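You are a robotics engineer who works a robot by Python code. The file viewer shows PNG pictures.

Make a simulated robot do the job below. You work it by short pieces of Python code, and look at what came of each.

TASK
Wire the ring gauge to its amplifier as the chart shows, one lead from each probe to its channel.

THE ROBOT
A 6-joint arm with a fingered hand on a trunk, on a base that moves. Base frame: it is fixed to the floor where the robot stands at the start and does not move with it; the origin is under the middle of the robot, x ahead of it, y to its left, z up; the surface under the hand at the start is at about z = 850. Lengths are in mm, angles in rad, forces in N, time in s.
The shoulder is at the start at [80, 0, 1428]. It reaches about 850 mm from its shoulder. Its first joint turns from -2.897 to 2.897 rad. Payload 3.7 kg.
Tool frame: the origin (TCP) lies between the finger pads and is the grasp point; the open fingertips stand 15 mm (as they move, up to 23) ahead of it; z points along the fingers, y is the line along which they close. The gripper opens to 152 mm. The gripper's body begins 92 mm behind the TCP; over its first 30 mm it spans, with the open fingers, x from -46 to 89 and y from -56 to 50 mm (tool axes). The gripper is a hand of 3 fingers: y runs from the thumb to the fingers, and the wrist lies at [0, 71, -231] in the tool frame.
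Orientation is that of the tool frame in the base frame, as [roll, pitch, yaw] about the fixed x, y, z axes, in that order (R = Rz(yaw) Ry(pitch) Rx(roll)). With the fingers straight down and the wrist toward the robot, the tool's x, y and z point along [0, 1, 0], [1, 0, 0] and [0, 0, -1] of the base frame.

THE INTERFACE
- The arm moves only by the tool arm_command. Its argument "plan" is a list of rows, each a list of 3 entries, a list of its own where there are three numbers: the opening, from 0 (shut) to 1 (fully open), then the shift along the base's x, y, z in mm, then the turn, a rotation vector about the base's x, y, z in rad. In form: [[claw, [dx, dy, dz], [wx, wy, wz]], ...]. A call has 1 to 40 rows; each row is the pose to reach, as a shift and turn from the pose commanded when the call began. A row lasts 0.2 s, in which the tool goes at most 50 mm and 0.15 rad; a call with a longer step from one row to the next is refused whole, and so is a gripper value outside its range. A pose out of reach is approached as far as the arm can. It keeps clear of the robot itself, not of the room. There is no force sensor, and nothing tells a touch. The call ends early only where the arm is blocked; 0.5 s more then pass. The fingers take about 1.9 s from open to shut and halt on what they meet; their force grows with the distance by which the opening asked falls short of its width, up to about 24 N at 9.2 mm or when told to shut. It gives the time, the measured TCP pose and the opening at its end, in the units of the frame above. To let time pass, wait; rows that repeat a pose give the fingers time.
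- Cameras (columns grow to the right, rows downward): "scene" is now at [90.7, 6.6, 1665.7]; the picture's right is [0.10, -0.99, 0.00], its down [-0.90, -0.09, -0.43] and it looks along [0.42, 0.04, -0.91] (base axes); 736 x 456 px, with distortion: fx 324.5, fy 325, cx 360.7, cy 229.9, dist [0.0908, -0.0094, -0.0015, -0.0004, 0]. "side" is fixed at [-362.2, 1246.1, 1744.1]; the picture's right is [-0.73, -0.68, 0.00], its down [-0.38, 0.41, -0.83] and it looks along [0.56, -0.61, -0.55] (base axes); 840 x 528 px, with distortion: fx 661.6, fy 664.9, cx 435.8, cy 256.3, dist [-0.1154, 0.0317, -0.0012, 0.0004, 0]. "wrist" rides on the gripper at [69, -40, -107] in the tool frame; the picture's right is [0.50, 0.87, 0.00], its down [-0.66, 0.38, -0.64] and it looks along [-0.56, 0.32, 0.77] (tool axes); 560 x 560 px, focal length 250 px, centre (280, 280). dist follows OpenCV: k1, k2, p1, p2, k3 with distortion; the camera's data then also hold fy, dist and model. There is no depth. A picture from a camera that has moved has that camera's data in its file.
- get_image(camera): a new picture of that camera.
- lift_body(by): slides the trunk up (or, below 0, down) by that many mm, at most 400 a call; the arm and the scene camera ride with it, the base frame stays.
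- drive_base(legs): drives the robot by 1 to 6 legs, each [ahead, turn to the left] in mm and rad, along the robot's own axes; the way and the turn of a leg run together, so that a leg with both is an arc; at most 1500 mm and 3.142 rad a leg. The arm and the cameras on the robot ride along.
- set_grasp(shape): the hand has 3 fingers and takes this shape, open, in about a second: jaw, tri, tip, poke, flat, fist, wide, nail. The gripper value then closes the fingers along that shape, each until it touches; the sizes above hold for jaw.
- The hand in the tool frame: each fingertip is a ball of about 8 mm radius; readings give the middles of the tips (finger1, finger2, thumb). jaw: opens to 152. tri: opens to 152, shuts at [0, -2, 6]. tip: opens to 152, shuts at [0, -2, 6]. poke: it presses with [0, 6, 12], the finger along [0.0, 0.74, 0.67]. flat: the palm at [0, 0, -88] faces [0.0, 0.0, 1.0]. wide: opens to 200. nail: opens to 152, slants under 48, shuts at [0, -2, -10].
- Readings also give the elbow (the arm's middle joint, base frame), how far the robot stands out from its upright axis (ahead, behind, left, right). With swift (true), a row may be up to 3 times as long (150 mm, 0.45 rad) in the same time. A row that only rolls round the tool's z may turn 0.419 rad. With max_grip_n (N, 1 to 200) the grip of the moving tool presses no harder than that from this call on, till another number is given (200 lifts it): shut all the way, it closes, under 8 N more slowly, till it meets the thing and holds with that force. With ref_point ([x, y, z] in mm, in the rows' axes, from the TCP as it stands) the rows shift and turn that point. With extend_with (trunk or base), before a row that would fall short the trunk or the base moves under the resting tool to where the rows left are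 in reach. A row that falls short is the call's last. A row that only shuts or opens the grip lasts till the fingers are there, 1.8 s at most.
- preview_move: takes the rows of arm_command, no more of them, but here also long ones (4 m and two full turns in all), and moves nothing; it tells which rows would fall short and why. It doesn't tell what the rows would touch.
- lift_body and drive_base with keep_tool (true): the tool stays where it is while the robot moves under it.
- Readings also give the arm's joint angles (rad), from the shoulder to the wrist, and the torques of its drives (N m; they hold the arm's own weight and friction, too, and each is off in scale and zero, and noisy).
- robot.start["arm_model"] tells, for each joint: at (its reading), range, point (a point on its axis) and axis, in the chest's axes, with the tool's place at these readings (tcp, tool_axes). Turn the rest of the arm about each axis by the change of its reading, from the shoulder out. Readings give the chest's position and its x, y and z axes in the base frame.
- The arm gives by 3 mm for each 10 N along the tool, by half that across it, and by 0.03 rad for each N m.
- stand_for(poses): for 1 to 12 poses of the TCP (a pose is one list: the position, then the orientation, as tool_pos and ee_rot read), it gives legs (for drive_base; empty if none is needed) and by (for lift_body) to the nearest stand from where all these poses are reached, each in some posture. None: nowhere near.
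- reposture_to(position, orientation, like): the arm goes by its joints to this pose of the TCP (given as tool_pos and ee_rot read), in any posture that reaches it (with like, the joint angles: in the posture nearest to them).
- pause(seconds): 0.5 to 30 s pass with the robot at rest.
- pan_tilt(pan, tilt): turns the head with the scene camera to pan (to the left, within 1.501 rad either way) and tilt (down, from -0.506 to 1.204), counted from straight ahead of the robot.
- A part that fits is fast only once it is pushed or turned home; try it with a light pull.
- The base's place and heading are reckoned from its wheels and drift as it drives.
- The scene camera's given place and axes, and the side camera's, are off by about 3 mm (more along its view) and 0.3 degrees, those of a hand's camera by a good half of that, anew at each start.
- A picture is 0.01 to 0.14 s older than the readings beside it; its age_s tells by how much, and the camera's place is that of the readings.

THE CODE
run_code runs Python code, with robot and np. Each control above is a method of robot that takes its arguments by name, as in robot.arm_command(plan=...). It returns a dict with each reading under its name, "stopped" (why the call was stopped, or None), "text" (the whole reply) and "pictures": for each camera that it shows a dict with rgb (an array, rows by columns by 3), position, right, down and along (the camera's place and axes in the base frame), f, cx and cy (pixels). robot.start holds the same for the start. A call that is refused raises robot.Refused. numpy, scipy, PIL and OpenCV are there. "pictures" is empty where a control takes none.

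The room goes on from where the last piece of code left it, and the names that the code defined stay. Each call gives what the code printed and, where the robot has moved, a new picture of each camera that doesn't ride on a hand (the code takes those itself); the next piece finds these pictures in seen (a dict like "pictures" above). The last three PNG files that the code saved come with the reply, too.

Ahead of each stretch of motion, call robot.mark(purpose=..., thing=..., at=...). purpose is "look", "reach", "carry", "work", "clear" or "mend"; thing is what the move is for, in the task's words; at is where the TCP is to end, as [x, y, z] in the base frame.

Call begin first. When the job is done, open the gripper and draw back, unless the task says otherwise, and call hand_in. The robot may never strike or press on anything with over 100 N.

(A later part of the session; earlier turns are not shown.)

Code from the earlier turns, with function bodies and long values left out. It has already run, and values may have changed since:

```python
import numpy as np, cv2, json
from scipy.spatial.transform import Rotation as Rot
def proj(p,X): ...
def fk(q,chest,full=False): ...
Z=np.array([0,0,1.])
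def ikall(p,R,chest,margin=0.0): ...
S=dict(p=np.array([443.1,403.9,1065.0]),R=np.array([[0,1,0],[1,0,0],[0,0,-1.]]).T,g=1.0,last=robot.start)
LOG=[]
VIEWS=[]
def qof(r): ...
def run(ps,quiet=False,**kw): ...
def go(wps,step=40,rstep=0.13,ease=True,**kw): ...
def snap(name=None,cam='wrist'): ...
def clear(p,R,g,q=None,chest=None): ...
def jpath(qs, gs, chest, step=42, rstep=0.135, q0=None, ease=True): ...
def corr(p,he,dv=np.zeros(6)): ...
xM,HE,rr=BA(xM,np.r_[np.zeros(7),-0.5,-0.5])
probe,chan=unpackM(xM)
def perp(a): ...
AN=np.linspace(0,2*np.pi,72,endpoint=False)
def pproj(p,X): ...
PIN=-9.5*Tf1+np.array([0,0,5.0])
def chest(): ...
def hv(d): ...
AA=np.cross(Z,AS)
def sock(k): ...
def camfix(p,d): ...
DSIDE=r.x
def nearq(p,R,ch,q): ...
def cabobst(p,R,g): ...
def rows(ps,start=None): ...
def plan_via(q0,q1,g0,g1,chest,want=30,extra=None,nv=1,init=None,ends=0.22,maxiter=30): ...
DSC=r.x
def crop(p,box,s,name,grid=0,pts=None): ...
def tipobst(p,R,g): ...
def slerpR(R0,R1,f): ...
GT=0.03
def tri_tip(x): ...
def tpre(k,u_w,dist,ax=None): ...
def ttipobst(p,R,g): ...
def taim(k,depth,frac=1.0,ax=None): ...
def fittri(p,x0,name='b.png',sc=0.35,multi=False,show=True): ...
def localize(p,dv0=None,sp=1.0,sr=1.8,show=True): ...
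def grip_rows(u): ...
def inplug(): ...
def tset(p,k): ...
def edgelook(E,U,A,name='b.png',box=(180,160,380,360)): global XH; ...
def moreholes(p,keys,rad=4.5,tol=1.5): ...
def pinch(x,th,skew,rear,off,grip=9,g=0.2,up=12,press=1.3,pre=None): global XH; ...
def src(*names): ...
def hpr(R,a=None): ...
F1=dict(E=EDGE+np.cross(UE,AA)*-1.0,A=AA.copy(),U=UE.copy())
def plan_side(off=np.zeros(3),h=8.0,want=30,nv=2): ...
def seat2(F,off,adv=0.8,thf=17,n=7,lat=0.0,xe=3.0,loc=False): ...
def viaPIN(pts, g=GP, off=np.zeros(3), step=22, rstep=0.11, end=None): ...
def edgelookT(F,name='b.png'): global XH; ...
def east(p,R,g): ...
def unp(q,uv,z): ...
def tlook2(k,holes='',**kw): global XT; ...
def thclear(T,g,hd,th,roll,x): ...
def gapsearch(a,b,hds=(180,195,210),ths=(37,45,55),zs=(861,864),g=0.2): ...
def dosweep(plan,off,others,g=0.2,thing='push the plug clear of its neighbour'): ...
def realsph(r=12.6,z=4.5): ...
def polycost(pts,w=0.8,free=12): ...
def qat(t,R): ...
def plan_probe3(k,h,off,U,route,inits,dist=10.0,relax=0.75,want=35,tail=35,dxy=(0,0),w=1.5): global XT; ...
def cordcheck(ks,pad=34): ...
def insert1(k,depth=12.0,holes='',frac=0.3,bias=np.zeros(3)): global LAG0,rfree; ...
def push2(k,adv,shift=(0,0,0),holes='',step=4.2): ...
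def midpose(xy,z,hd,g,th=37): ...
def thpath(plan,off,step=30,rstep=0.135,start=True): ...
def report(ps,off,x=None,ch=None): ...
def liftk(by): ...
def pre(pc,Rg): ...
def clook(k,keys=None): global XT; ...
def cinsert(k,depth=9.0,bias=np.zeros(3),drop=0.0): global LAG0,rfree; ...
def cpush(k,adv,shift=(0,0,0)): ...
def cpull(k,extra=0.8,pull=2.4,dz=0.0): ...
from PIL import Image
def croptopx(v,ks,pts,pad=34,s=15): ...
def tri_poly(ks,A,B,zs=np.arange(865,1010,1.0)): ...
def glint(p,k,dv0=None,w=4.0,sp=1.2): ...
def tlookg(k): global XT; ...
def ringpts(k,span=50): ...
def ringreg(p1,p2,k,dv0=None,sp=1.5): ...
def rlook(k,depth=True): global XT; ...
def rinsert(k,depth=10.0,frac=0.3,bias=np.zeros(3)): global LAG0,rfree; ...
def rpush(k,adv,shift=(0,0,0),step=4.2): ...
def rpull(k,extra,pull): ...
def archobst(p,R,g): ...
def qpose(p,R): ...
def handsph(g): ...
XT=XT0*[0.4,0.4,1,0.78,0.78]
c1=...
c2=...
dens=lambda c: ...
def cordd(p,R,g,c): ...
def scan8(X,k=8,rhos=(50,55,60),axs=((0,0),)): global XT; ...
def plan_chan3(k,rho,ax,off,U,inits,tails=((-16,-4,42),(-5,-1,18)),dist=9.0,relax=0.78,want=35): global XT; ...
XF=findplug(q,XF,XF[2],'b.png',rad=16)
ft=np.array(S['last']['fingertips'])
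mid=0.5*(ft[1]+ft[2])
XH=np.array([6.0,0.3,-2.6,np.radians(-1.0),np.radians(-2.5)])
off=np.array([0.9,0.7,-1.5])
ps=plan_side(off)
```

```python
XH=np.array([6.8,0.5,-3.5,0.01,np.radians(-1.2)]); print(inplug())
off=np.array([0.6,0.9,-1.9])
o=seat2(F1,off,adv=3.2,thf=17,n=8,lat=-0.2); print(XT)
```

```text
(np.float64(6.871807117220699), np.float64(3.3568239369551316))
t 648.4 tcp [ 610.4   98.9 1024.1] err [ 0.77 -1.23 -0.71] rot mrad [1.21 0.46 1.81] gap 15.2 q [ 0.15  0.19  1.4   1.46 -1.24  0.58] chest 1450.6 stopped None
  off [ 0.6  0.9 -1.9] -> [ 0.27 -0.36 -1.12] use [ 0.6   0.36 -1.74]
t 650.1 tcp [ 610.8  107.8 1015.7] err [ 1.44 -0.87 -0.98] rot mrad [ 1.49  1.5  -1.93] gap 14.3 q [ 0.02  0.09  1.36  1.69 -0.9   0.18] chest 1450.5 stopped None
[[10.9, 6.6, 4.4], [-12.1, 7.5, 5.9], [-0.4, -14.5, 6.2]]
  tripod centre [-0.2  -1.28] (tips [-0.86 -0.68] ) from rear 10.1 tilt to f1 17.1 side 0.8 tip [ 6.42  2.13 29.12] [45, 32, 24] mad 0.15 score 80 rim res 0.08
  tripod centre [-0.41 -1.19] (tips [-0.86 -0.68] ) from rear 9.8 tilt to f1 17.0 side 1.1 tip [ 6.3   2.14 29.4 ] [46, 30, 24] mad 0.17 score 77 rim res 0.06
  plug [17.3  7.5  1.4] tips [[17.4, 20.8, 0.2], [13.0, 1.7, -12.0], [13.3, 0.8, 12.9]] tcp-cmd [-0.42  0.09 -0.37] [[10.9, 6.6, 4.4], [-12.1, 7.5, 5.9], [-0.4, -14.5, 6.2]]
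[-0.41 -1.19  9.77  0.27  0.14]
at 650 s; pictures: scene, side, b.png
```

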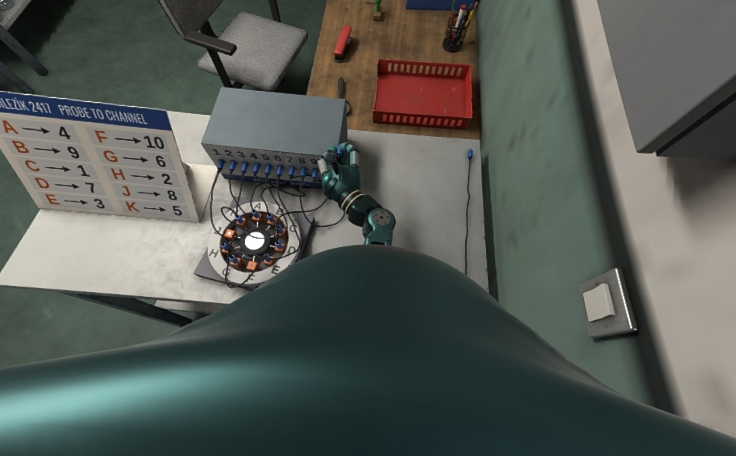

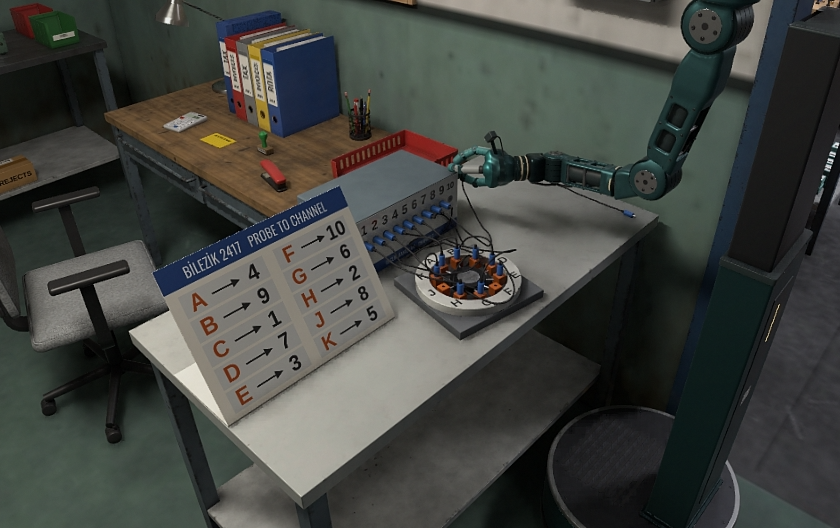

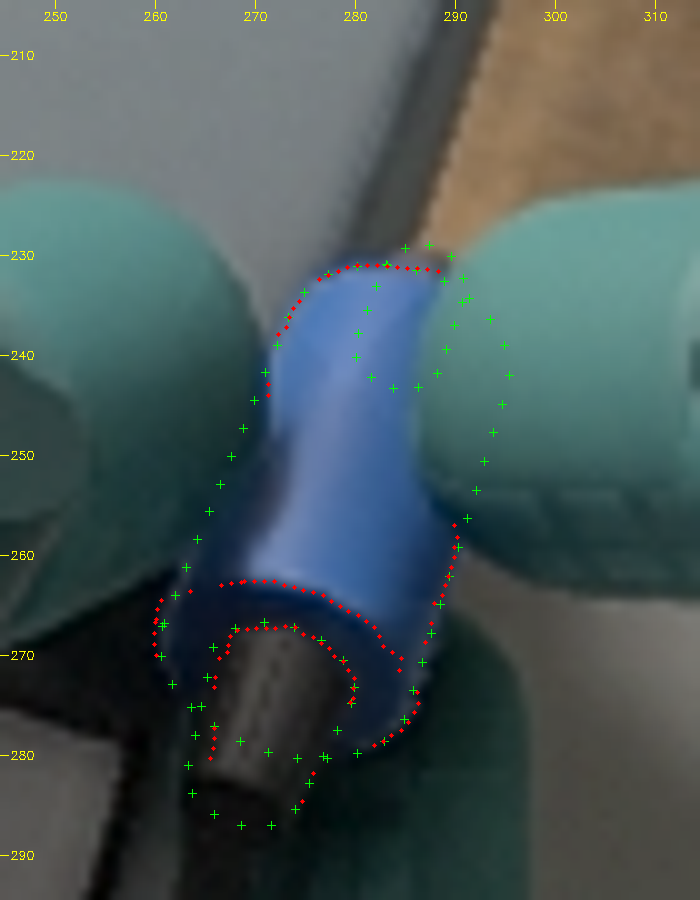

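```python
XT0=np.array([-0.6,-0.9,9.9,0.27,0.14]); XT=XT0*[0.4,0.4,1,0.78,0.78]
for h in (240,250,260,270,300,310):
    pk,Rk=tpre('J',hv(h),-9.8); s=[q for q in ikall(pk,Rk,chest()) if q[4]<0]
    print(h,np.round(s[0],2) if s else None,{a:round(b) for a,b in clear(pk,Rk,0.07,s[0] if s else None,chest()).items() if b<50},'open',round(clear(pk,Rk,0.16)['plugs']),'cords',round(cordd(pk,Rk,0.07,c1)),round(cordd(pk,Rk,0.07,c2)))
def plan_probe4(k,h,off,U,first,route,inits,dist=10.0,relax=0.78,want=35,tail=((4,-2,62),(0,0,28)),w=1.5,face=0.0):
    global XT
    g=grip_rows(U); XT=XT0*[0.4,0.4,1,relax,relax]
    pk,Rk=tpre(k,hv(h),dist); pk=pk-off; ch=chest()
    ql=[]; qq_=qof(S['last'])
    for p_,R_,_ in g: qq_=nearq(p_,R_,ch,qq_); ql.append(qq_)
    qu=nearq(g[-1][0]+first,S['R'],ch,qq_)
    q1=[s for s in ikall(pk,Rk,ch) if s[4]<0][0]; qt=[nearq(pk+np.array(t,float),Rk,ch,q1) for t in tail]; pc=polycost(route,w,12) if route else (lambda *a:{})
    init=[qat(t,slerpR(S['R'],Rk,f)) for t,f in inits]
    ex=lambda p,R,g:{**cabobst(p,R,g),'tip':ttipobst(p,R,g)['tip']+8,**pc(p,R,g)}
    v=plan_via(qu,qt[0],GT,GT,ch,want=want,nv=len(init),extra=ex,ends=0.15,init=init)
    keep=S['g']; S['g']=GT; qs=[qu]+v+qt+[q1]; ps,Q=jpath(qs,[GT]*len(qs),ch,q0=ql[-1],step=42,rstep=0.14); S['g']=keep; ps[-1]=(pk,Rk,GT)
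    for (p_,R_,g_),q_ in zip(ps,Q):
        t=p_+R_@tri_tip(XT)[0]; print('  ',t.round().astype(int),'down %d'%np.degrees(np.arcsin(-R_[2,2])),{a:int(b) for a,b in {**clear(p_,R_,GT,q_,ch),**ex(p_,R_,GT)}.items() if b<30},q_.round(2))
    ps=g+ps; print('  ',robot.preview_move(plan=rows(ps))['text'].split('\n')[0]); return ps
ch=chest()
ps=plan_probe4('J',258,np.array([0.0,-0.5,0.5]),F1['U'],np.array([-20,-1,22.]),[(625,110),(555,230),(505,330),(408,382)],[((560,220,1050),0.35),((490,335,1030),0.75)]); print(len(ps))
```

```text
240 [-0.96  0.33  1.35 -0.6  -1.1  -1.99] {'table': 47, 'gauge': 2, 'plugs': 5} open 2 cords -7 -7
250 [-0.92  0.31  1.39 -0.47 -1.   -2.21] {'table': 47, 'gauge': 2, 'plugs': 8} open 7 cords -7 -8
260 [-0.87  0.3   1.4  -0.29 -0.92 -2.46] {'table': 47, 'gauge': 2, 'plugs': 12} open 13 cords -7 -7
270 [-0.83  0.3   1.4  -0.09 -0.87 -2.73] {'table': 47, 'gauge': 2, 'plugs': 9} open 8 cords -9 -4
300 [-0.71  0.38  1.27  0.49 -0.96  2.74] {'table': 47, 'gauge': 2, 'plugs': 2} open -4 cords -7 -2
310 [-0.68  0.43  1.18  0.62 -1.04  2.52] {'table': 47, 'gauge': 2, 'plugs': 1} open -3 cords -4 -4
   [ 627  107 1032] down 12 {'amp': 7} [ 0.04  0.04  1.49  1.64 -0.91  0.29]
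   [ 615  109 1048] down 10 {'amp': 20} [ 0.03 -0.    1.59  1.55 -0.93  0.3 ]
   [ 609  120 1057] down 7 {'amp': 25} [ 0.03 -0.01  1.61  1.49 -0.97  0.22]
   [ 602  133 1064] down 5 {} [ 0.02 -0.02  1.63  1.44 -1.01  0.14]
   [ 594  147 1070] down 2 {} [ 0.01 -0.02  1.64  1.39 -1.05  0.05]
   [ 585  161 1074] down 0 {} [-0.   -0.03  1.66  1.34 -1.09 -0.05]
   [ 576  175 1077] down -1 {} [-0.01 -0.03  1.66  1.29 -1.12 -0.14]
   [ 567  188 1078] down -3 {} [-0.03 -0.03  1.67  1.23 -1.14 -0.23]
   [ 560  201 1079] down -4 {} [-0.04 -0.03  1.68  1.17 -1.15 -0.32]
   [ 553  214 1080] down -5 {} [-0.06 -0.02  1.69  1.11 -1.17 -0.4 ]
   [ 546  228 1080] down -6 {} [-0.08 -0.01  1.69  1.05 -1.18 -0.49]
   [ 539  242 1081] down -6 {} [-0.1  -0.    1.7   0.99 -1.19 -0.57]
   [ 532  256 1080] down -6 {} [-0.12  0.01  1.7   0.93 -1.21 -0.66]
   [ 524  270 1079] down -5 {} [-0.14  0.03  1.71  0.88 -1.22 -0.74]
   [ 517  283 1078] down -4 {} [-0.16  0.04  1.71  0.82 -1.23 -0.82]
   [ 509  296 1076] down -2 {} [-0.19  0.06  1.72  0.76 -1.24 -0.9 ]
   [ 502  308 1073] down 0 {} [-0.21  0.08  1.72  0.7  -1.25 -0.98]
   [ 495  319 1069] down 1 {} [-0.24  0.1   1.73  0.64 -1.25 -1.06]
   [ 488  329 1065] down 4 {} [-0.27  0.12  1.73  0.58 -1.26 -1.14]
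   [ 482  339 1061] down 7 {} [-0.3   0.14  1.73  0.52 -1.27 -1.22]
   [ 475  347 1056] down 11 {} [-0.33  0.16  1.74  0.46 -1.28 -1.31]
   [ 469  354 1051] down 15 {} [-0.36  0.18  1.74  0.4  -1.28 -1.39]
   [ 464  361 1045] down 19 {} [-0.39  0.2   1.74  0.35 -1.29 -1.47]
   [ 459  366 1039] down 23 {} [-0.43  0.22  1.74  0.29 -1.29 -1.56]
   [ 454  370 1034] down 28 {} [-0.46  0.24  1.75  0.23 -1.3  -1.64]
   [ 450  373 1028] down 32 {} [-0.5   0.26  1.75  0.17 -1.3  -1.73]
   [ 446  375 1022] down 37 {} [-0.53  0.27  1.75  0.11 -1.3  -1.82]
   [ 442  376 1016] down 42 {} [-0.57  0.29  1.75  0.06 -1.31 -1.91]
   [ 438  376 1010] down 47 {} [-0.61  0.3   1.75  0.   -1.31 -2.  ]
   [ 434  374 1004] down 53 {} [-0.65  0.31  1.75 -0.05 -1.31 -2.09]
   [429 373 998] down 58 {} [-0.69  0.32  1.75 -0.1  -1.3  -2.18]
   [423 374 992] down 63 {} [-0.73  0.32  1.74 -0.14 -1.29 -2.27]
   [418 375 985] down 68 {} [-0.78  0.33  1.72 -0.18 -1.28 -2.36]
   [414 377 979] down 72 {'cab': 28} [-0.83  0.33  1.7  -0.22 -1.26 -2.45]
   [412 381 964] down 76 {'cab': 15} [-0.88  0.33  1.64 -0.28 -1.2  -2.51]
   [408 383 924] down 76 {'plugs': 26, 'cab': -24} [-0.88  0.31  1.53 -0.3  -1.06 -2.46]
   [408 382 905] down 76 {'gauge': 21, 'plugs': 19, 'cab': -43, 'tip': 17} [-0.88  0.3   1.47 -0.32 -1.   -2.43]
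Traceback (most recent call last):
  File "code620", line 21, in <module>
    ps=plan_probe4('J',258,np.array([0.0,-0.5,0.5]),F1['U'],np.array([-20,-1,22.]),[(625,110),(555,230),(505,330),(408,382)],[((560,220,1050),0.35),((490,335,1030),0.75)]); print(len(ps))
  File "code620", line 19, in plan_probe4
    ps=g+ps; print('  ',robot.preview_move(plan=rows(ps))['text'].split('\n')[0]); return ps
                        ~~~~~~~~~~~~~~~~~~^^^^^^^^^^^^^^^
Refused: the rows must be a list of 1 to 40 entries
at 650 s; pictures: none, as the robot has not moved
```

```python
def wrap(ps,anchor=np.array([500,210,930.]),L=400):
    out=[]
    for p_,R_,_ in ps:
        b=p_; d=anchor-b; D=np.linalg.norm(d); sag=0.5*np.sqrt(max(L*L-D*D,0)); m=0.5*(b+anchor)-Z*sag; m[2]=max(m[2],min(890,b[2])); v=R_.T@(m-b)
        out.append(np.arctan2(v[1],v[0])-np.radians(210))
    o=np.unwrap(out); o-=2*np.pi*np.round(o[0]/2/np.pi); return np.degrees(o).round()
pk,Rk=tpre('J',hv(258),10); q0=qof(S['last']); q1=[s for s in ikall(pk,Rk,ch) if s[4]<0][0]
print('long',wrap([fk(q0+(q1-q0)*f,ch)+(0,) for f in np.linspace(0,1,20)]))
for h in (297,380):
    pk,Rk=tpre('J',hv(h),10); pts=np.array([S['p'],(555,230,1060),(490,335,1050),pk+Z*60,pk]); f=np.linspace(0,1,20)
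    print(h,wrap([(np.array([np.interp(t,[0,.35,.65,.9,1],pts[:,i]) for i in range(3)]),slerpR(S['R'],Rk,min(t/0.9,1)),0) for t in f]),'angle',np.degrees(Rot.from_matrix(Rk@S['R'].T).magnitude()).round())
for dz in (0,-50,-100):
  for h in (292,297,0,10,20,30):
    pk,Rk=tpre('J',hv(h),-9.8); c_=ch+[0,0,dz]; s=[q for q in ikall(pk,Rk,c_) if q[4]<0]
    if s: print(dz,h,np.round(s[0],2),{a:round(b) for a,b in clear(pk,Rk,0.07,s[0],c_).items() if b<70},'open',round(clear(pk,Rk,0.13)['plugs']),round(clear(pk,Rk,0.16)['plugs']),'cords',round(cordd(pk,Rk,0.07,c1)),round(cordd(pk,Rk,0.07,c2)))
```

```text
long [-22. -14.  -7.   1.   9.  17.  26.  35.  44.  53.  62.  71.  80.  89.  97. 106. 115. 123. 132. 143.]
297 [ -22.  -28.  -34.  -40.  -45.  -51.  -57.  -63.  -71.  -79.  -90. -103. -117. -132. -148. -161. -172. -181. -181. -181.] angle 90.0
380 [ -22.  -23.  -25.  -27.  -29.  -31.  -33.  -36.  -40.  -44.  -51.  -58.  -67.  -78.  -89.  -99. -106. -111. -108. -104.] angle 104.0
0 292 [-0.73  0.35  1.32  0.35 -0.91  2.94] {'table': 47, 'gauge': 2, 'plugs': 3} open -1 -3 cords -9 -1
0 297 [-0.72  0.37  1.29  0.44 -0.94  2.81] {'table': 47, 'gauge': 2, 'plugs': 2} open -2 -4 cords -8 -2
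-50 297 [-0.72  0.38  1.47  0.39 -1.11  2.9 ] {'table': 47, 'gauge': 2, 'plugs': 2} open -2 -4 cords -8 -2
-50 0 [-0.66  0.8   0.69  0.82 -1.57  1.75] {'table': 47, 'gauge': 2, 'chart': 51, 'plugs': 3} open 3 2 cords -8 -9
-100 297 [-0.72  0.41  1.61  0.37 -1.27  2.97] {'table': 47, 'gauge': 2, 'plugs': 2} open -2 -4 cords -8 -2
-100 0 [-0.66  0.78  0.93  0.84 -1.72  1.91] {'table': 47, 'gauge': 2, 'chart': 51, 'plugs': 3} open 3 2 cords -8 -9
-100 10 [-0.67  0.86  0.76  0.82 -1.77  1.73] {'table': 47, 'gauge': 2, 'chart': 58, 'plugs': 9} open 9 9 cords -8 -8
-100 20 [-0.69  0.98  0.51  0.77 -1.79  1.52] {'table': 47, 'gauge': 2, 'chart': 70, 'plugs': 14} open 15 15 cords -7 -6
at 650 s; pictures: none, as the robot has not moved
```

```python
_jp=jpath
def jpath(qs,gs,chest,step=42,rstep=0.135,q0=None,ease=True): return _jp(qs,gs,chest,step=step,rstep=RS if RS else rstep,q0=q0,ease=ease)
RS=0.1485
ps=plan_probe4('J',259,np.array([0.0,-0.5,0.5]),F1['U'],np.array([-20,-1,22.]),[(625,110),(555,230),(505,330),(408,382)],[((560,220,1050),0.35),((490,335,1030),0.75)]); print(len(ps))
jpath=_jp
```

```text
[ 627  107 1032] down 12 {'amp': 8} [ 0.04  0.04  1.49  1.64 -0.91  0.29]
   [ 614  110 1048] down 10 {'amp': 20} [ 0.03 -0.01  1.59  1.54 -0.93  0.29]
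   [ 606  121 1057] down 7 {'amp': 26} [ 0.02 -0.02  1.62  1.48 -0.97  0.21]
   [ 598  135 1064] down 4 {} [ 0.01 -0.03  1.64  1.43 -1.01  0.12]
   [ 589  150 1069] down 1 {} [ 0.   -0.03  1.65  1.38 -1.05  0.02]
   [ 580  165 1073] down 0 {} [-0.01 -0.04  1.66  1.32 -1.09 -0.08]
   [ 571  179 1075] down -2 {} [-0.02 -0.04  1.67  1.26 -1.11 -0.17]
   [ 564  193 1077] down -3 {} [-0.04 -0.04  1.68  1.2  -1.13 -0.27]
   [ 556  207 1078] down -5 {} [-0.06 -0.03  1.68  1.14 -1.15 -0.36]
   [ 549  222 1080] down -6 {} [-0.08 -0.02  1.69  1.08 -1.16 -0.45]
   [ 542  238 1081] down -6 {} [-0.1  -0.01  1.7   1.01 -1.17 -0.54]
   [ 534  253 1081] down -6 {} [-0.12  0.    1.7   0.95 -1.19 -0.63]
   [ 526  268 1080] down -5 {} [-0.14  0.02  1.71  0.89 -1.2  -0.72]
   [ 518  282 1079] down -4 {} [-0.17  0.04  1.71  0.83 -1.21 -0.81]
   [ 510  296 1077] down -3 {} [-0.19  0.05  1.72  0.77 -1.22 -0.89]
   [ 502  309 1074] down -1 {} [-0.22  0.07  1.72  0.7  -1.23 -0.98]
   [ 494  321 1071] down 1 {} [-0.25  0.09  1.73  0.64 -1.24 -1.07]
   [ 486  332 1066] down 4 {} [-0.28  0.12  1.73  0.58 -1.25 -1.15]
   [ 479  342 1061] down 7 {} [-0.31  0.14  1.73  0.52 -1.26 -1.24]
   [ 472  351 1056] down 11 {} [-0.34  0.16  1.74  0.46 -1.27 -1.33]
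   [ 466  358 1050] down 15 {} [-0.37  0.18  1.74  0.4  -1.27 -1.42]
   [ 460  365 1044] down 19 {} [-0.4   0.2   1.74  0.34 -1.28 -1.51]
   [ 454  370 1038] down 24 {} [-0.44  0.22  1.74  0.28 -1.28 -1.6 ]
   [ 450  373 1031] down 29 {} [-0.48  0.24  1.74  0.22 -1.29 -1.69]
   [ 445  376 1025] down 34 {} [-0.51  0.26  1.75  0.16 -1.29 -1.79]
   [ 441  377 1018] down 40 {} [-0.55  0.28  1.75  0.1  -1.3  -1.88]
   [ 437  377 1012] down 45 {} [-0.59  0.29  1.75  0.04 -1.3  -1.98]
   [ 434  376 1006] down 51 {} [-0.63  0.3   1.75 -0.02 -1.3  -2.08]
   [429 374 999] down 56 {} [-0.67  0.31  1.75 -0.07 -1.3  -2.17]
   [424 374 993] down 62 {} [-0.72  0.32  1.74 -0.12 -1.29 -2.27]
   [418 375 986] down 67 {} [-0.77  0.33  1.72 -0.16 -1.27 -2.37]
   [414 377 979] down 72 {'cab': 29} [-0.82  0.33  1.7  -0.21 -1.25 -2.46]
   [412 381 965] down 76 {'cab': 15} [-0.87  0.33  1.65 -0.26 -1.19 -2.53]
   [408 383 924] down 76 {'plugs': 26, 'cab': -24} [-0.88  0.31  1.53 -0.29 -1.06 -2.48]
   [408 382 905] down 76 {'gauge': 21, 'plugs': 19, 'cab': -43, 'tip': 17} [-0.88  0.3   1.47 -0.3  -0.99 -2.46]
   every row is in reach
39
at 650 s; pictures: scene, side
```

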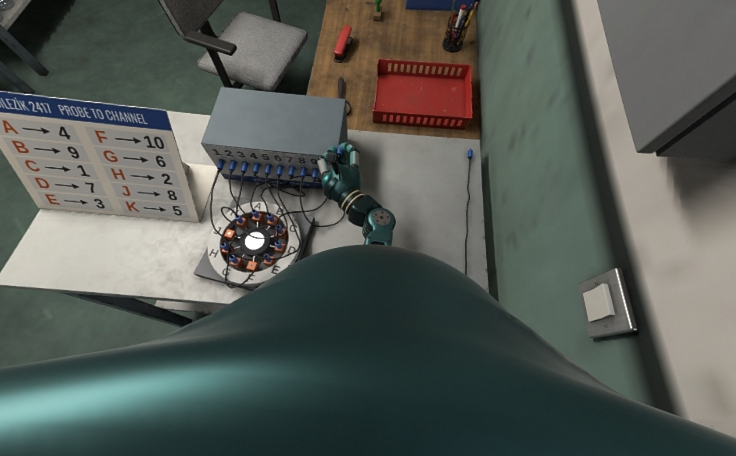

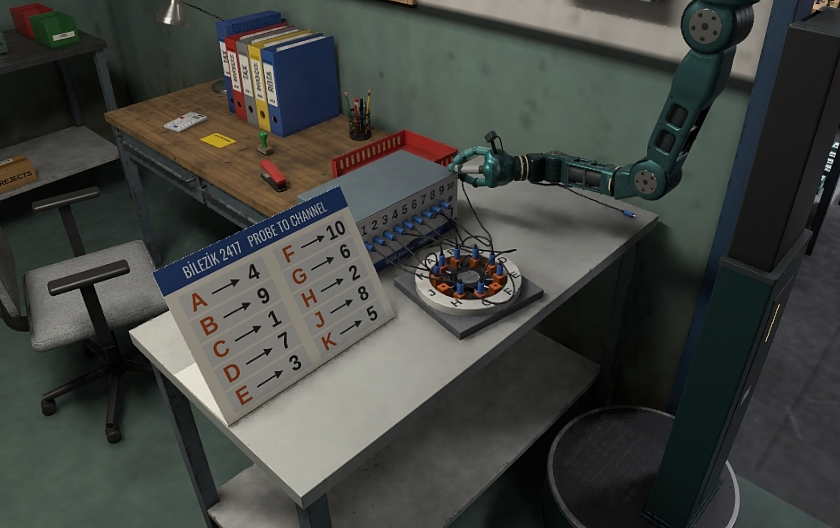

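```python
PSJ=ps; robot.mark(purpose='carry',thing='plug to probe J',at=ps[-1][0].tolist())
r=run(ps[:-2],max_grip_n=18); print(r['fingertips'])
p=snap(); localize(p); XT=fittri(p,XT,name=None,multi=True); d,aw=tset(p,'J')
Image.fromarray(np.clip((p['rgb'].astype(float)/255)**0.75*255,0,255).astype(np.uint8)).resize((1120,1120),Image.LANCZOS).save('c.png')
vd=snap(cam='side'); vd['rgb']=np.clip((vd['rgb'].astype(float)/255)**0.65*255,0,255).astype(np.uint8); crop(vd,(370,180,540,320),7,'b.png',20)
```

```text
t 658.0 tcp [413.6 381.4 994.1] err [ 1.79  1.8  -0.8 ] rot mrad [2.03 1.94 0.77] gap 12.1 q [-0.87  0.34  1.64 -0.26 -1.19 -2.54] chest 1449.9 stopped None
[[10.4, 6.1, 3.9], [-10.4, 7.5, 5.7], [0.3, -12.3, 5.2]]
  loc ['F', 'J'] dv [-0.47  0.01 -0.22  0.01  0.2   0.03] maxres 0.03
  tripod centre [-0.65 -0.78] (tips [-0.4   0.07] ) from rear 9.6 tilt to f1 12.9 side -2.2 tip [ 3.83  2.93 30.03] [37, 22, 21] mad 0.15 score 69 rim res -0.02
  tip-hole lateral [2.84 1.42 0.  ] depth -69.14 tilt 2.8 deg [-0.05  0.02 -1.  ] | tcp-cmd [-0.18  1.32  0.33]
at 658 s; pictures: scene, side, c.png, b.png
```

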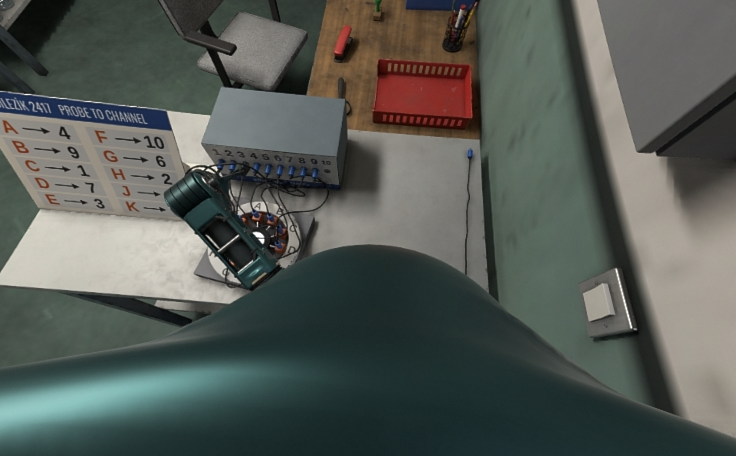

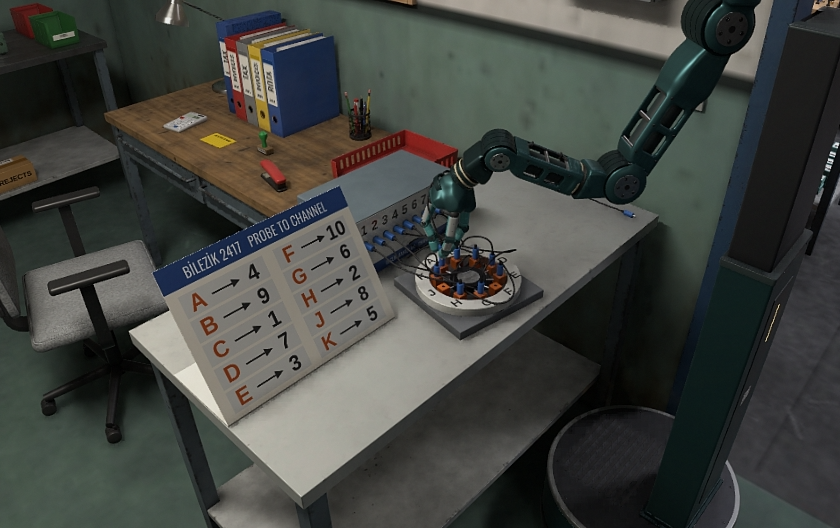

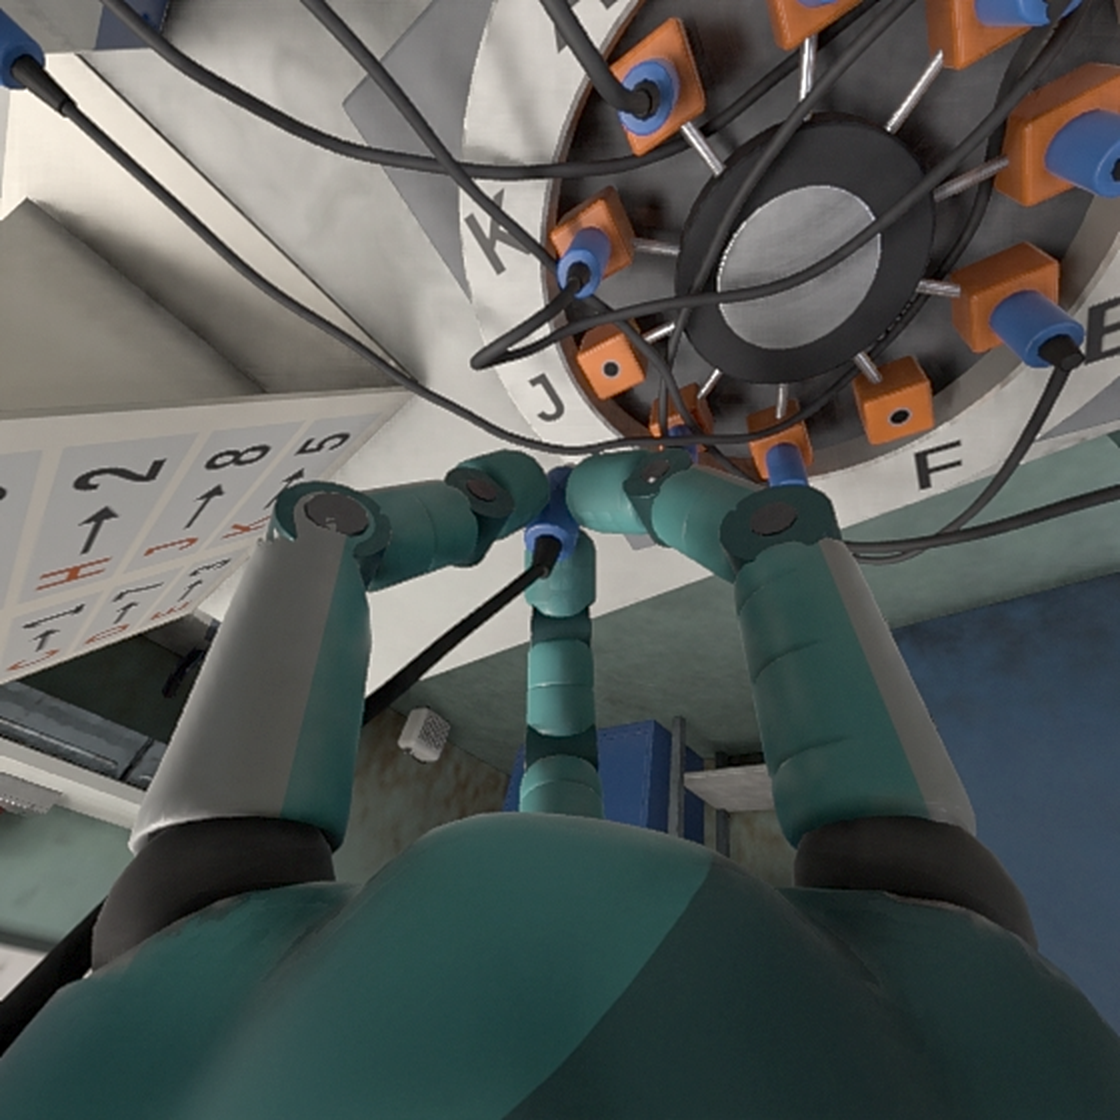

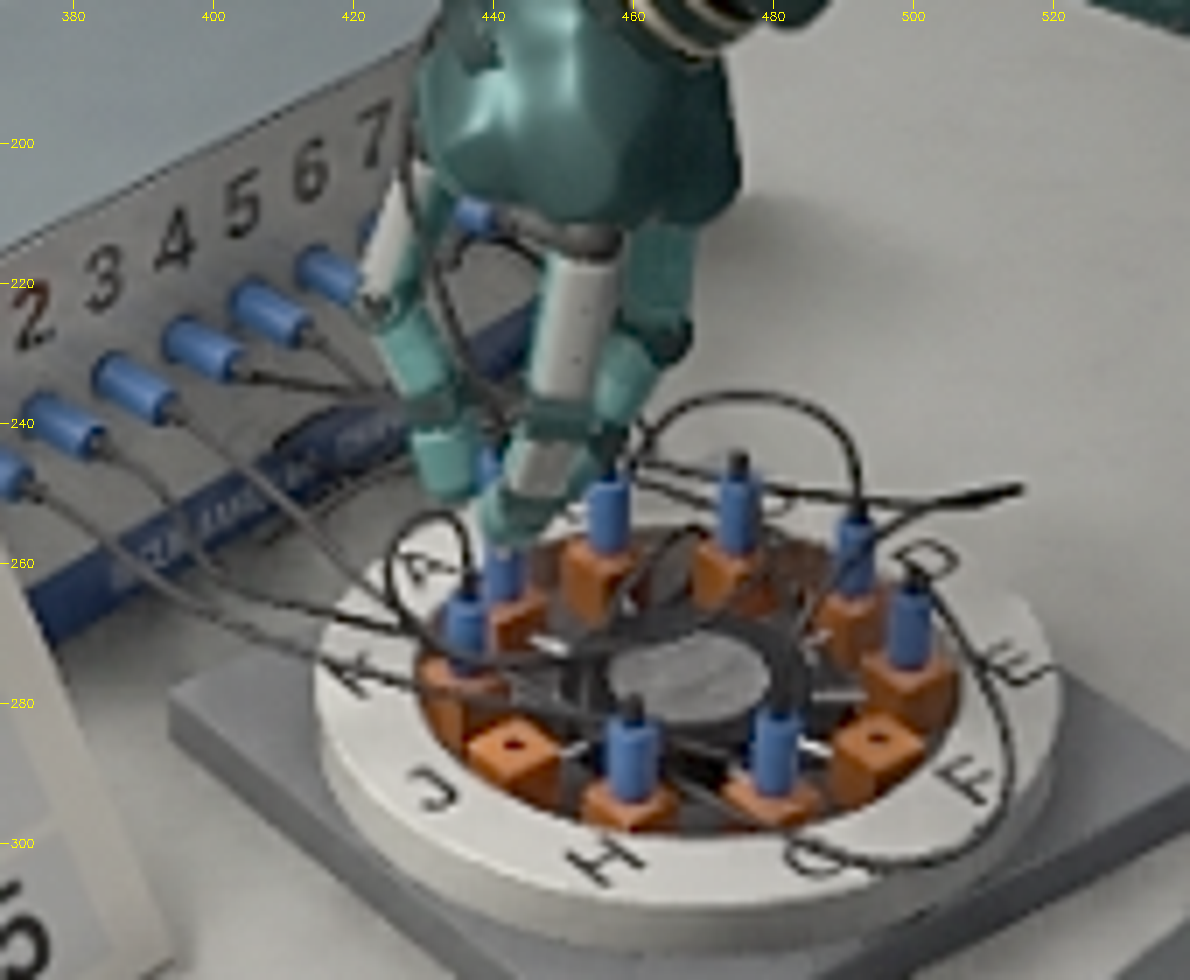

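```python
vs=camfix(snap(cam='scene'),DSC); vd=camfix(snap(cam='side'),DSIDE); tp,tR=S['true']
camp=tp+tR@np.array([69,-40,-107.]); stalk=[tp+tR@np.array([75*f,-43*f,-114-14*(1-f)/0.3*0.5]) for f in (0.5,0.7,0.85,1.0)]; print(camp,np.round(stalk))
for v,nm,box,s in ((vs,'a.png',(190,140,330,250),9),(vd,'b.png',(395,135,505,260),9)):
    v=dict(v); v['rgb']=np.clip((v['rgb'].astype(float)/255)**0.55*255,0,255).astype(np.uint8); crop(v,box,s,nm,10,proj(v,np.array(stalk+[chan[8]-AA*34])))
```

```text
[ 468.73  305.47 1089.34] [[ 440.  324. 1112.]
 [ 453.  314. 1105.]
 [ 463.  307. 1100.]
 [ 473.  299. 1095.]]
at 658 s; pictures: a.png, b.png
```

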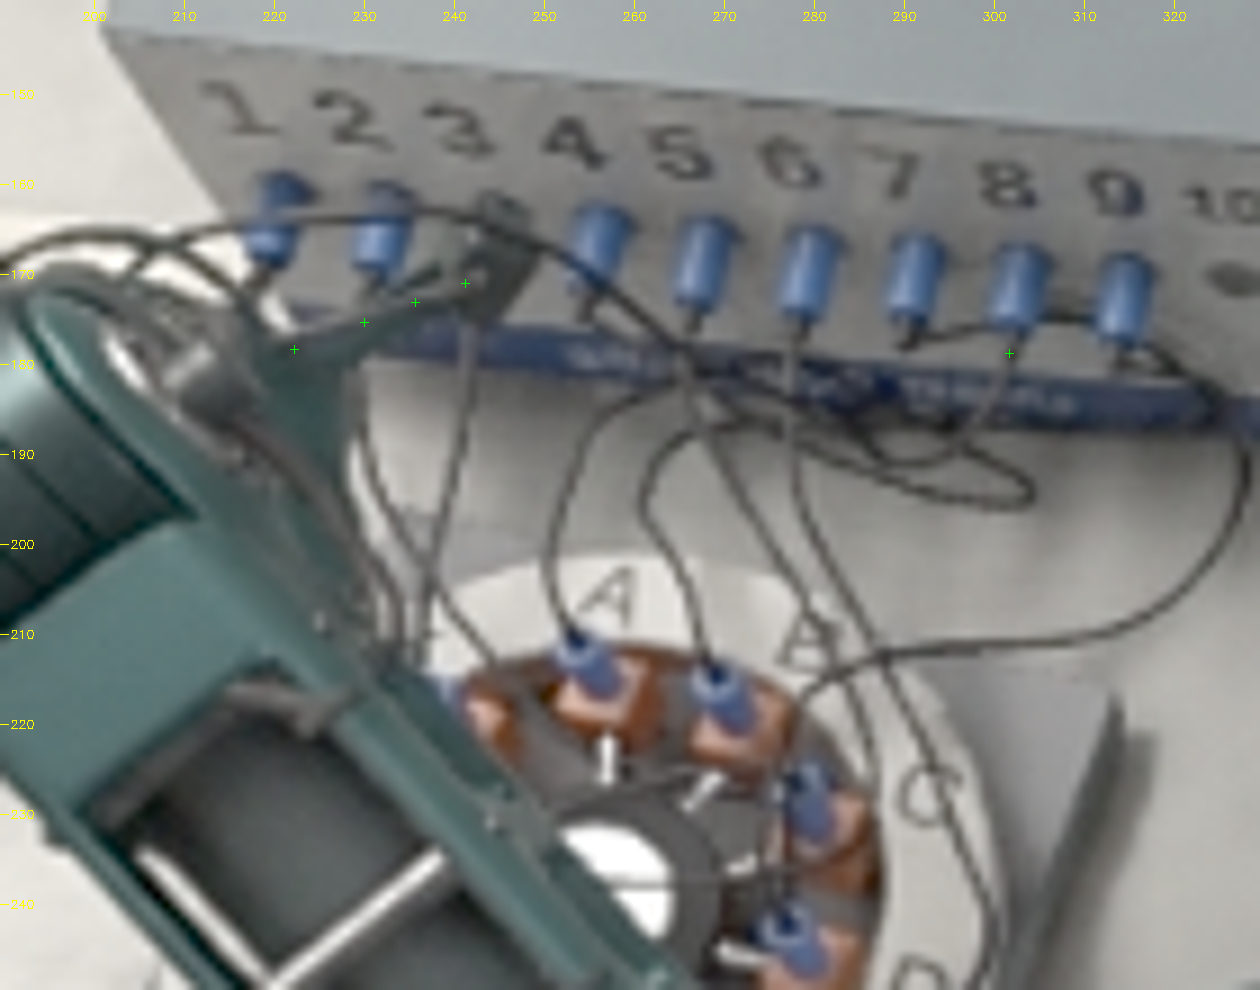

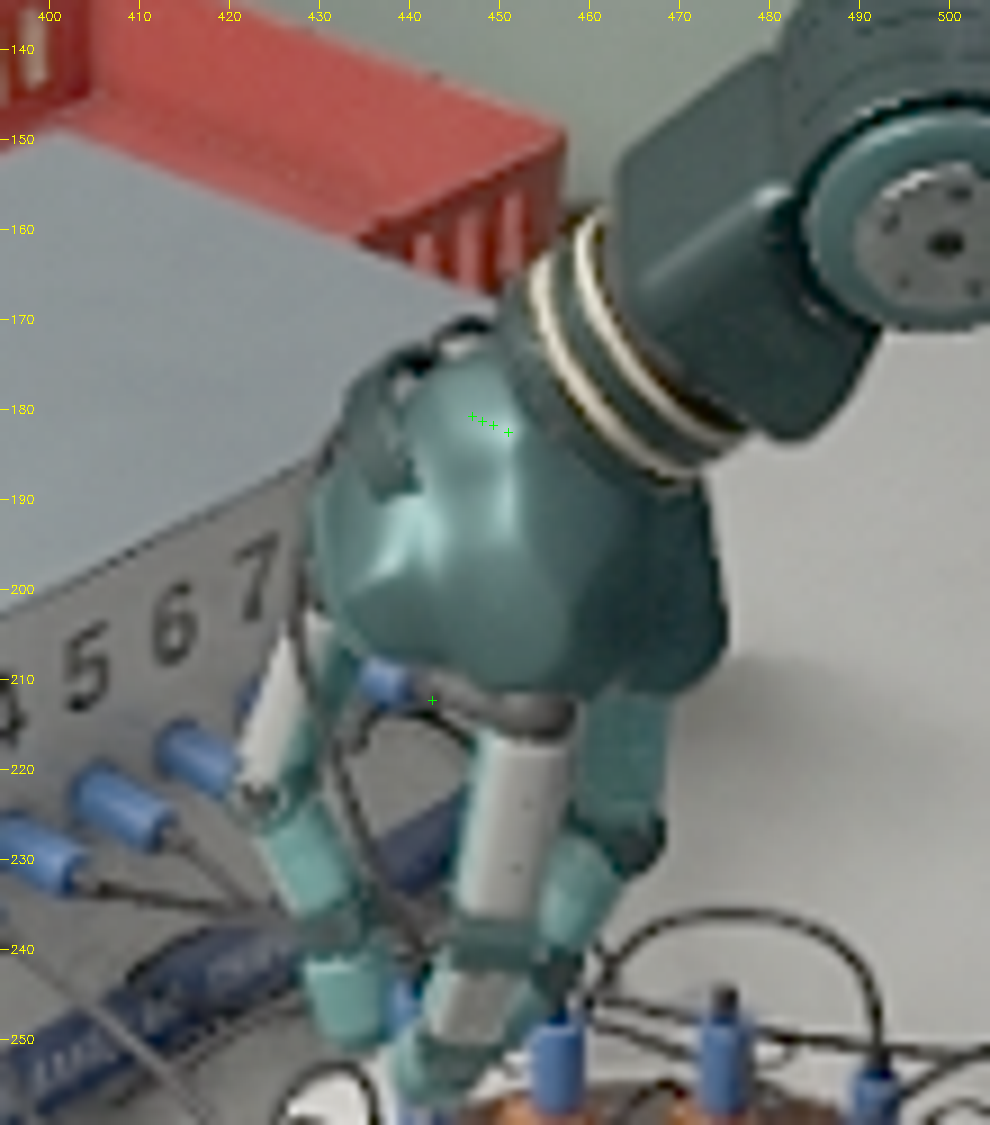

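```python
PREF=p
pa,Ra=taim('J',-9.0,0.8); pm,Rm=taim('J',-36,0.7)
r=go([(pm,Rm,GT),(pa,Ra,GT)],step=26)
p=snap(); localize(p); XT=fittri(p,XT,name=None,multi=True); d,aw=tset(p,'J')
q=corr(p,HE,p['dv']); c,ax=sock('J'); e1,e2=perp(ax); q['rgb']=np.clip((p['rgb'].astype(float)/255)**0.7*255,0,255).astype(np.uint8)
crop(q,(180,130,420,330),5,'c.png',20,pproj(q,[c+4.05*(np.cos(t)*e1+np.sin(t)*e2) for t in AN[::6]]))
vs=camfix(snap(cam='scene'),DSC); vd=camfix(snap(cam='side'),DSIDE)
for v,nm,box,s in ((vs,'a.png',(190,140,330,250),8),(vd,'b.png',(385,180,505,310),8)):
    v=dict(v); v['rgb']=np.clip((v['rgb'].astype(float)/255)**0.55*255,0,255).astype(np.uint8); crop(v,box,s,nm,10)
```

```text
t 659.1 tcp [408.7 378.6 933.9] err [ 0.83 -0.02 -0.89] rot mrad [1.78 5.6  2.78] gap 12.1 q [-0.89  0.29  1.48 -0.34 -0.98 -2.45] chest 1450.0 stopped None
  loc ['F'] dv [ 0.27  0.34 -0.28  0.15 -0.24 -0.15] maxres 0.01
  tripod centre [-0.73 -0.74] (tips [-0.4   0.07] ) from rear 9.3 tilt to f1 13.3 side -1.8 tip [ 4.05  2.95 30.32] [44, 25, 23] mad 0.15 score 78 rim res -0.02
  tip-hole lateral [ 1.53 -1.44  0.  ] depth -9.15 tilt 0.7 deg [-0.01 -0.01 -1.  ] | tcp-cmd [1.43 0.12 0.81]
at 659 s; pictures: scene, side, c.png, a.png, b.png
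```

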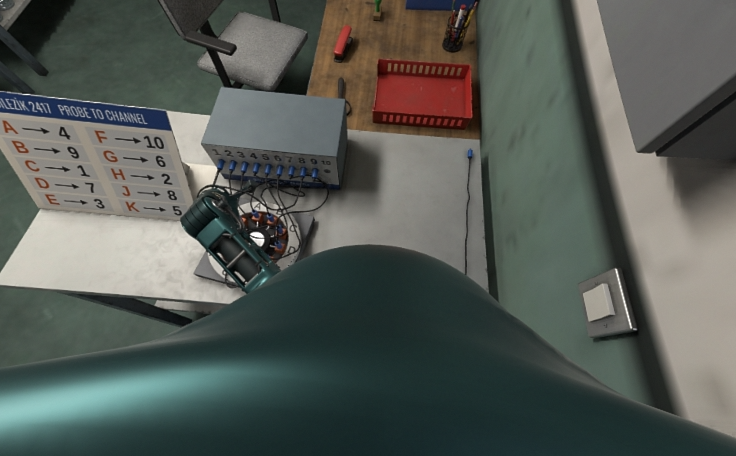

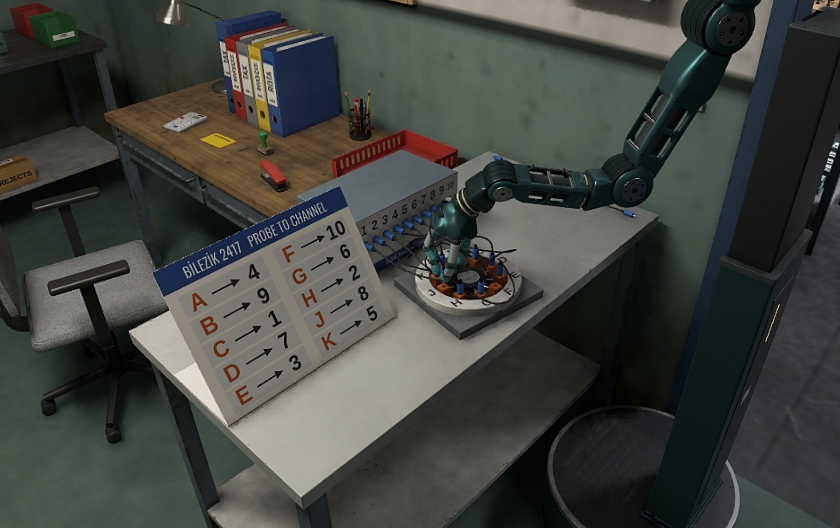

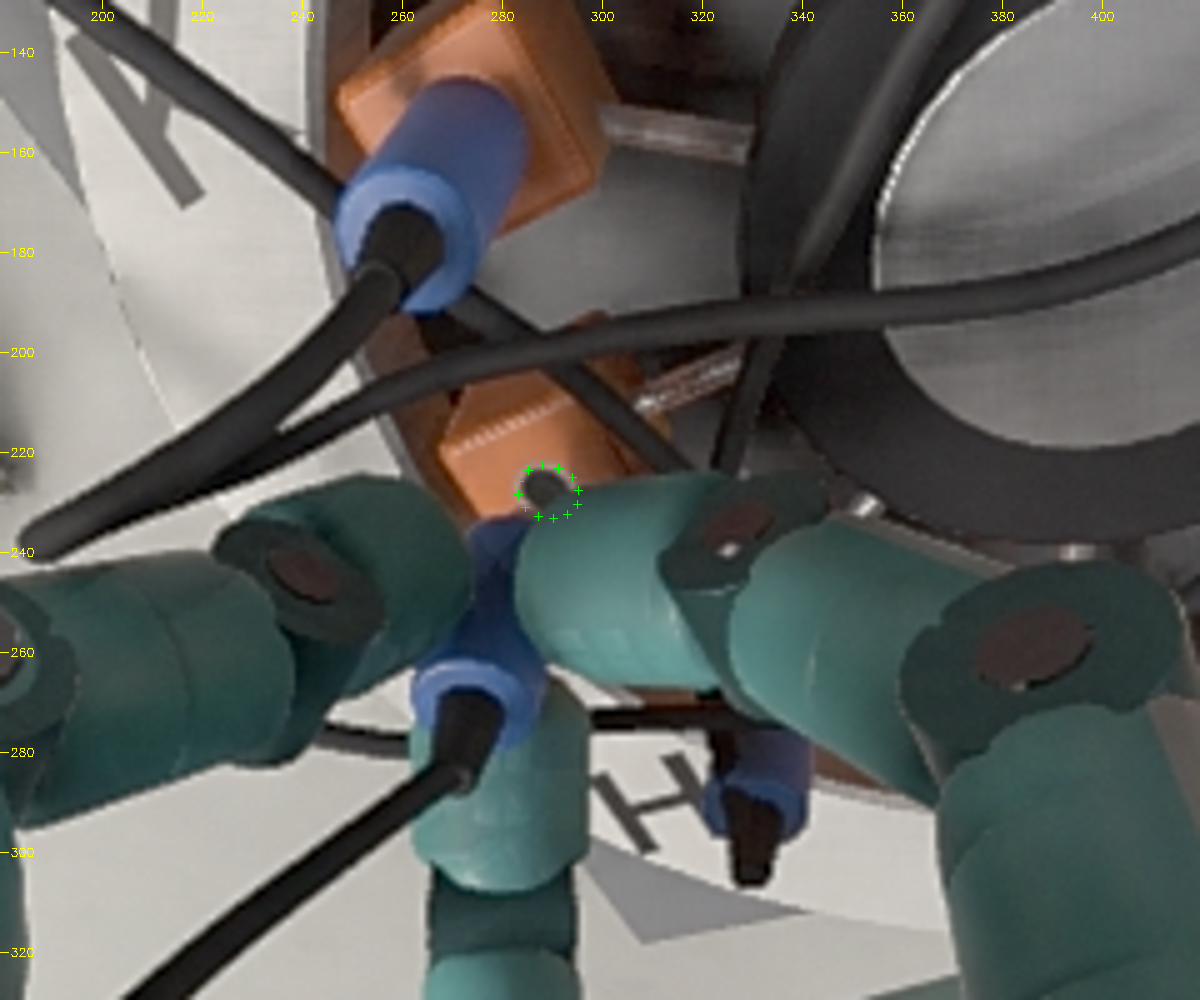

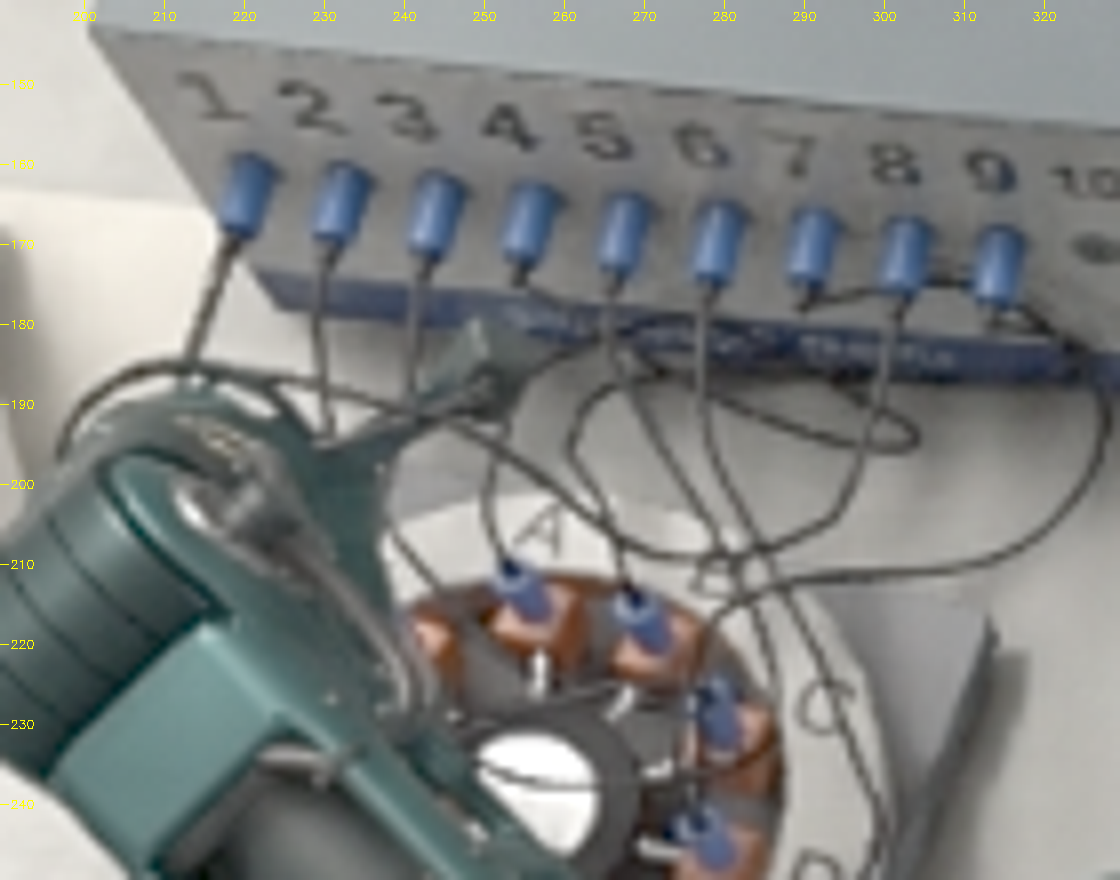

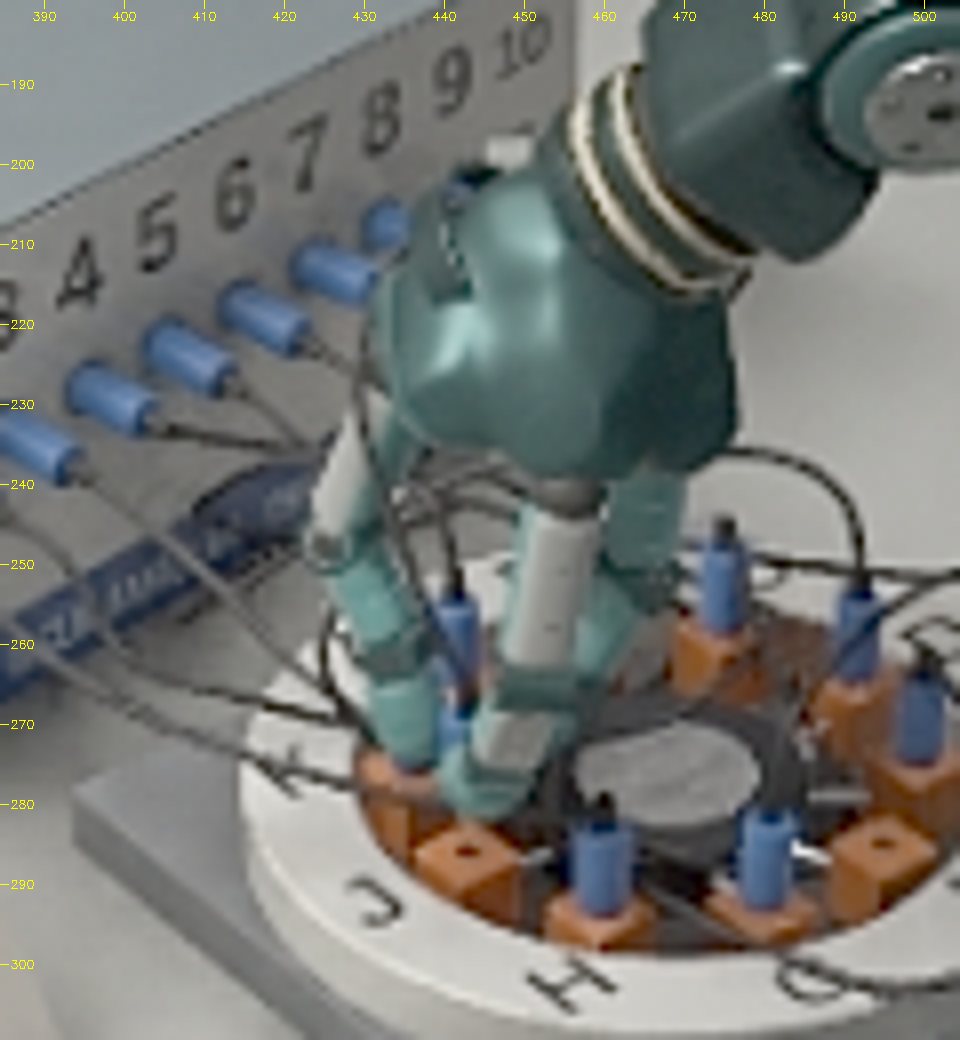

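```python
moreholes(p,'J',tol=2.0); d,aw=tset(p,'J'); PREF=p; DVL=[p['dv'].copy()]
pa,Ra=taim('J',-3.0,0.5)
r=go([(pa,Ra,GT)],step=5,ease=False); d,aw=rlook('J',depth=False)
p2=VIEWS[-1]; dv=p2['dv'].copy(); localize(p2); tset(p2,'J'); p2['dv']=dv; tset(p2,'J')
```

```text
J [289.2 228.1] [-0.85 -0.6 ]
  reloc [-0.52  0.43 -0.86  0.72 -0.69  1.  ] 0.11236039713017476
  tip-hole lateral [ 0.71 -1.34  0.  ] depth -8.58 tilt 0.6 deg [-0.01 -0.01 -1.  ] | tcp-cmd [0.6  0.2  0.24]
t 659.8 tcp [408.5 381.2 929.6] err [1.47 1.35 0.4 ] rot mrad [-2.15 -0.89  1.  ] gap 12.1 q [-0.9   0.29  1.46 -0.36 -0.96 -2.43] chest 1449.9 stopped None
  ringreg 8797 dv [-1.04 -0.23  1.66  1.36 -1.94 -0.64] mad 0.022
  tripod centre [-0.78 -0.97] (tips [-0.4   0.07] ) from rear 9.4 tilt to f1 11.7 side -1.3 tip [ 3.46  2.15 30.36] [48, 21, 22] mad 0.15 score 81 rim res -0.05
  tip-hole lateral [0.28 0.99 0.  ] depth -4.17 tilt 1.6 deg [ 0.02  0.02 -1.  ] | tcp-cmd [0.08 0.44 1.23]
  loc ['F'] dv [-0.83  0.02  0.83 -0.    0.71 -0.02] maxres 0.03
  tip-hole lateral [0.1  1.03 0.  ] depth -3.38 tilt 1.4 deg [ 0.01  0.02 -1.  ] | tcp-cmd [-0.02  0.52  0.44]
  tip-hole lateral [0.28 0.99 0.  ] depth -4.17 tilt 1.6 deg [ 0.02  0.02 -1.  ] | tcp-cmd [0.08 0.44 1.23]
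at 660 s; pictures: scene, side, b.png
```

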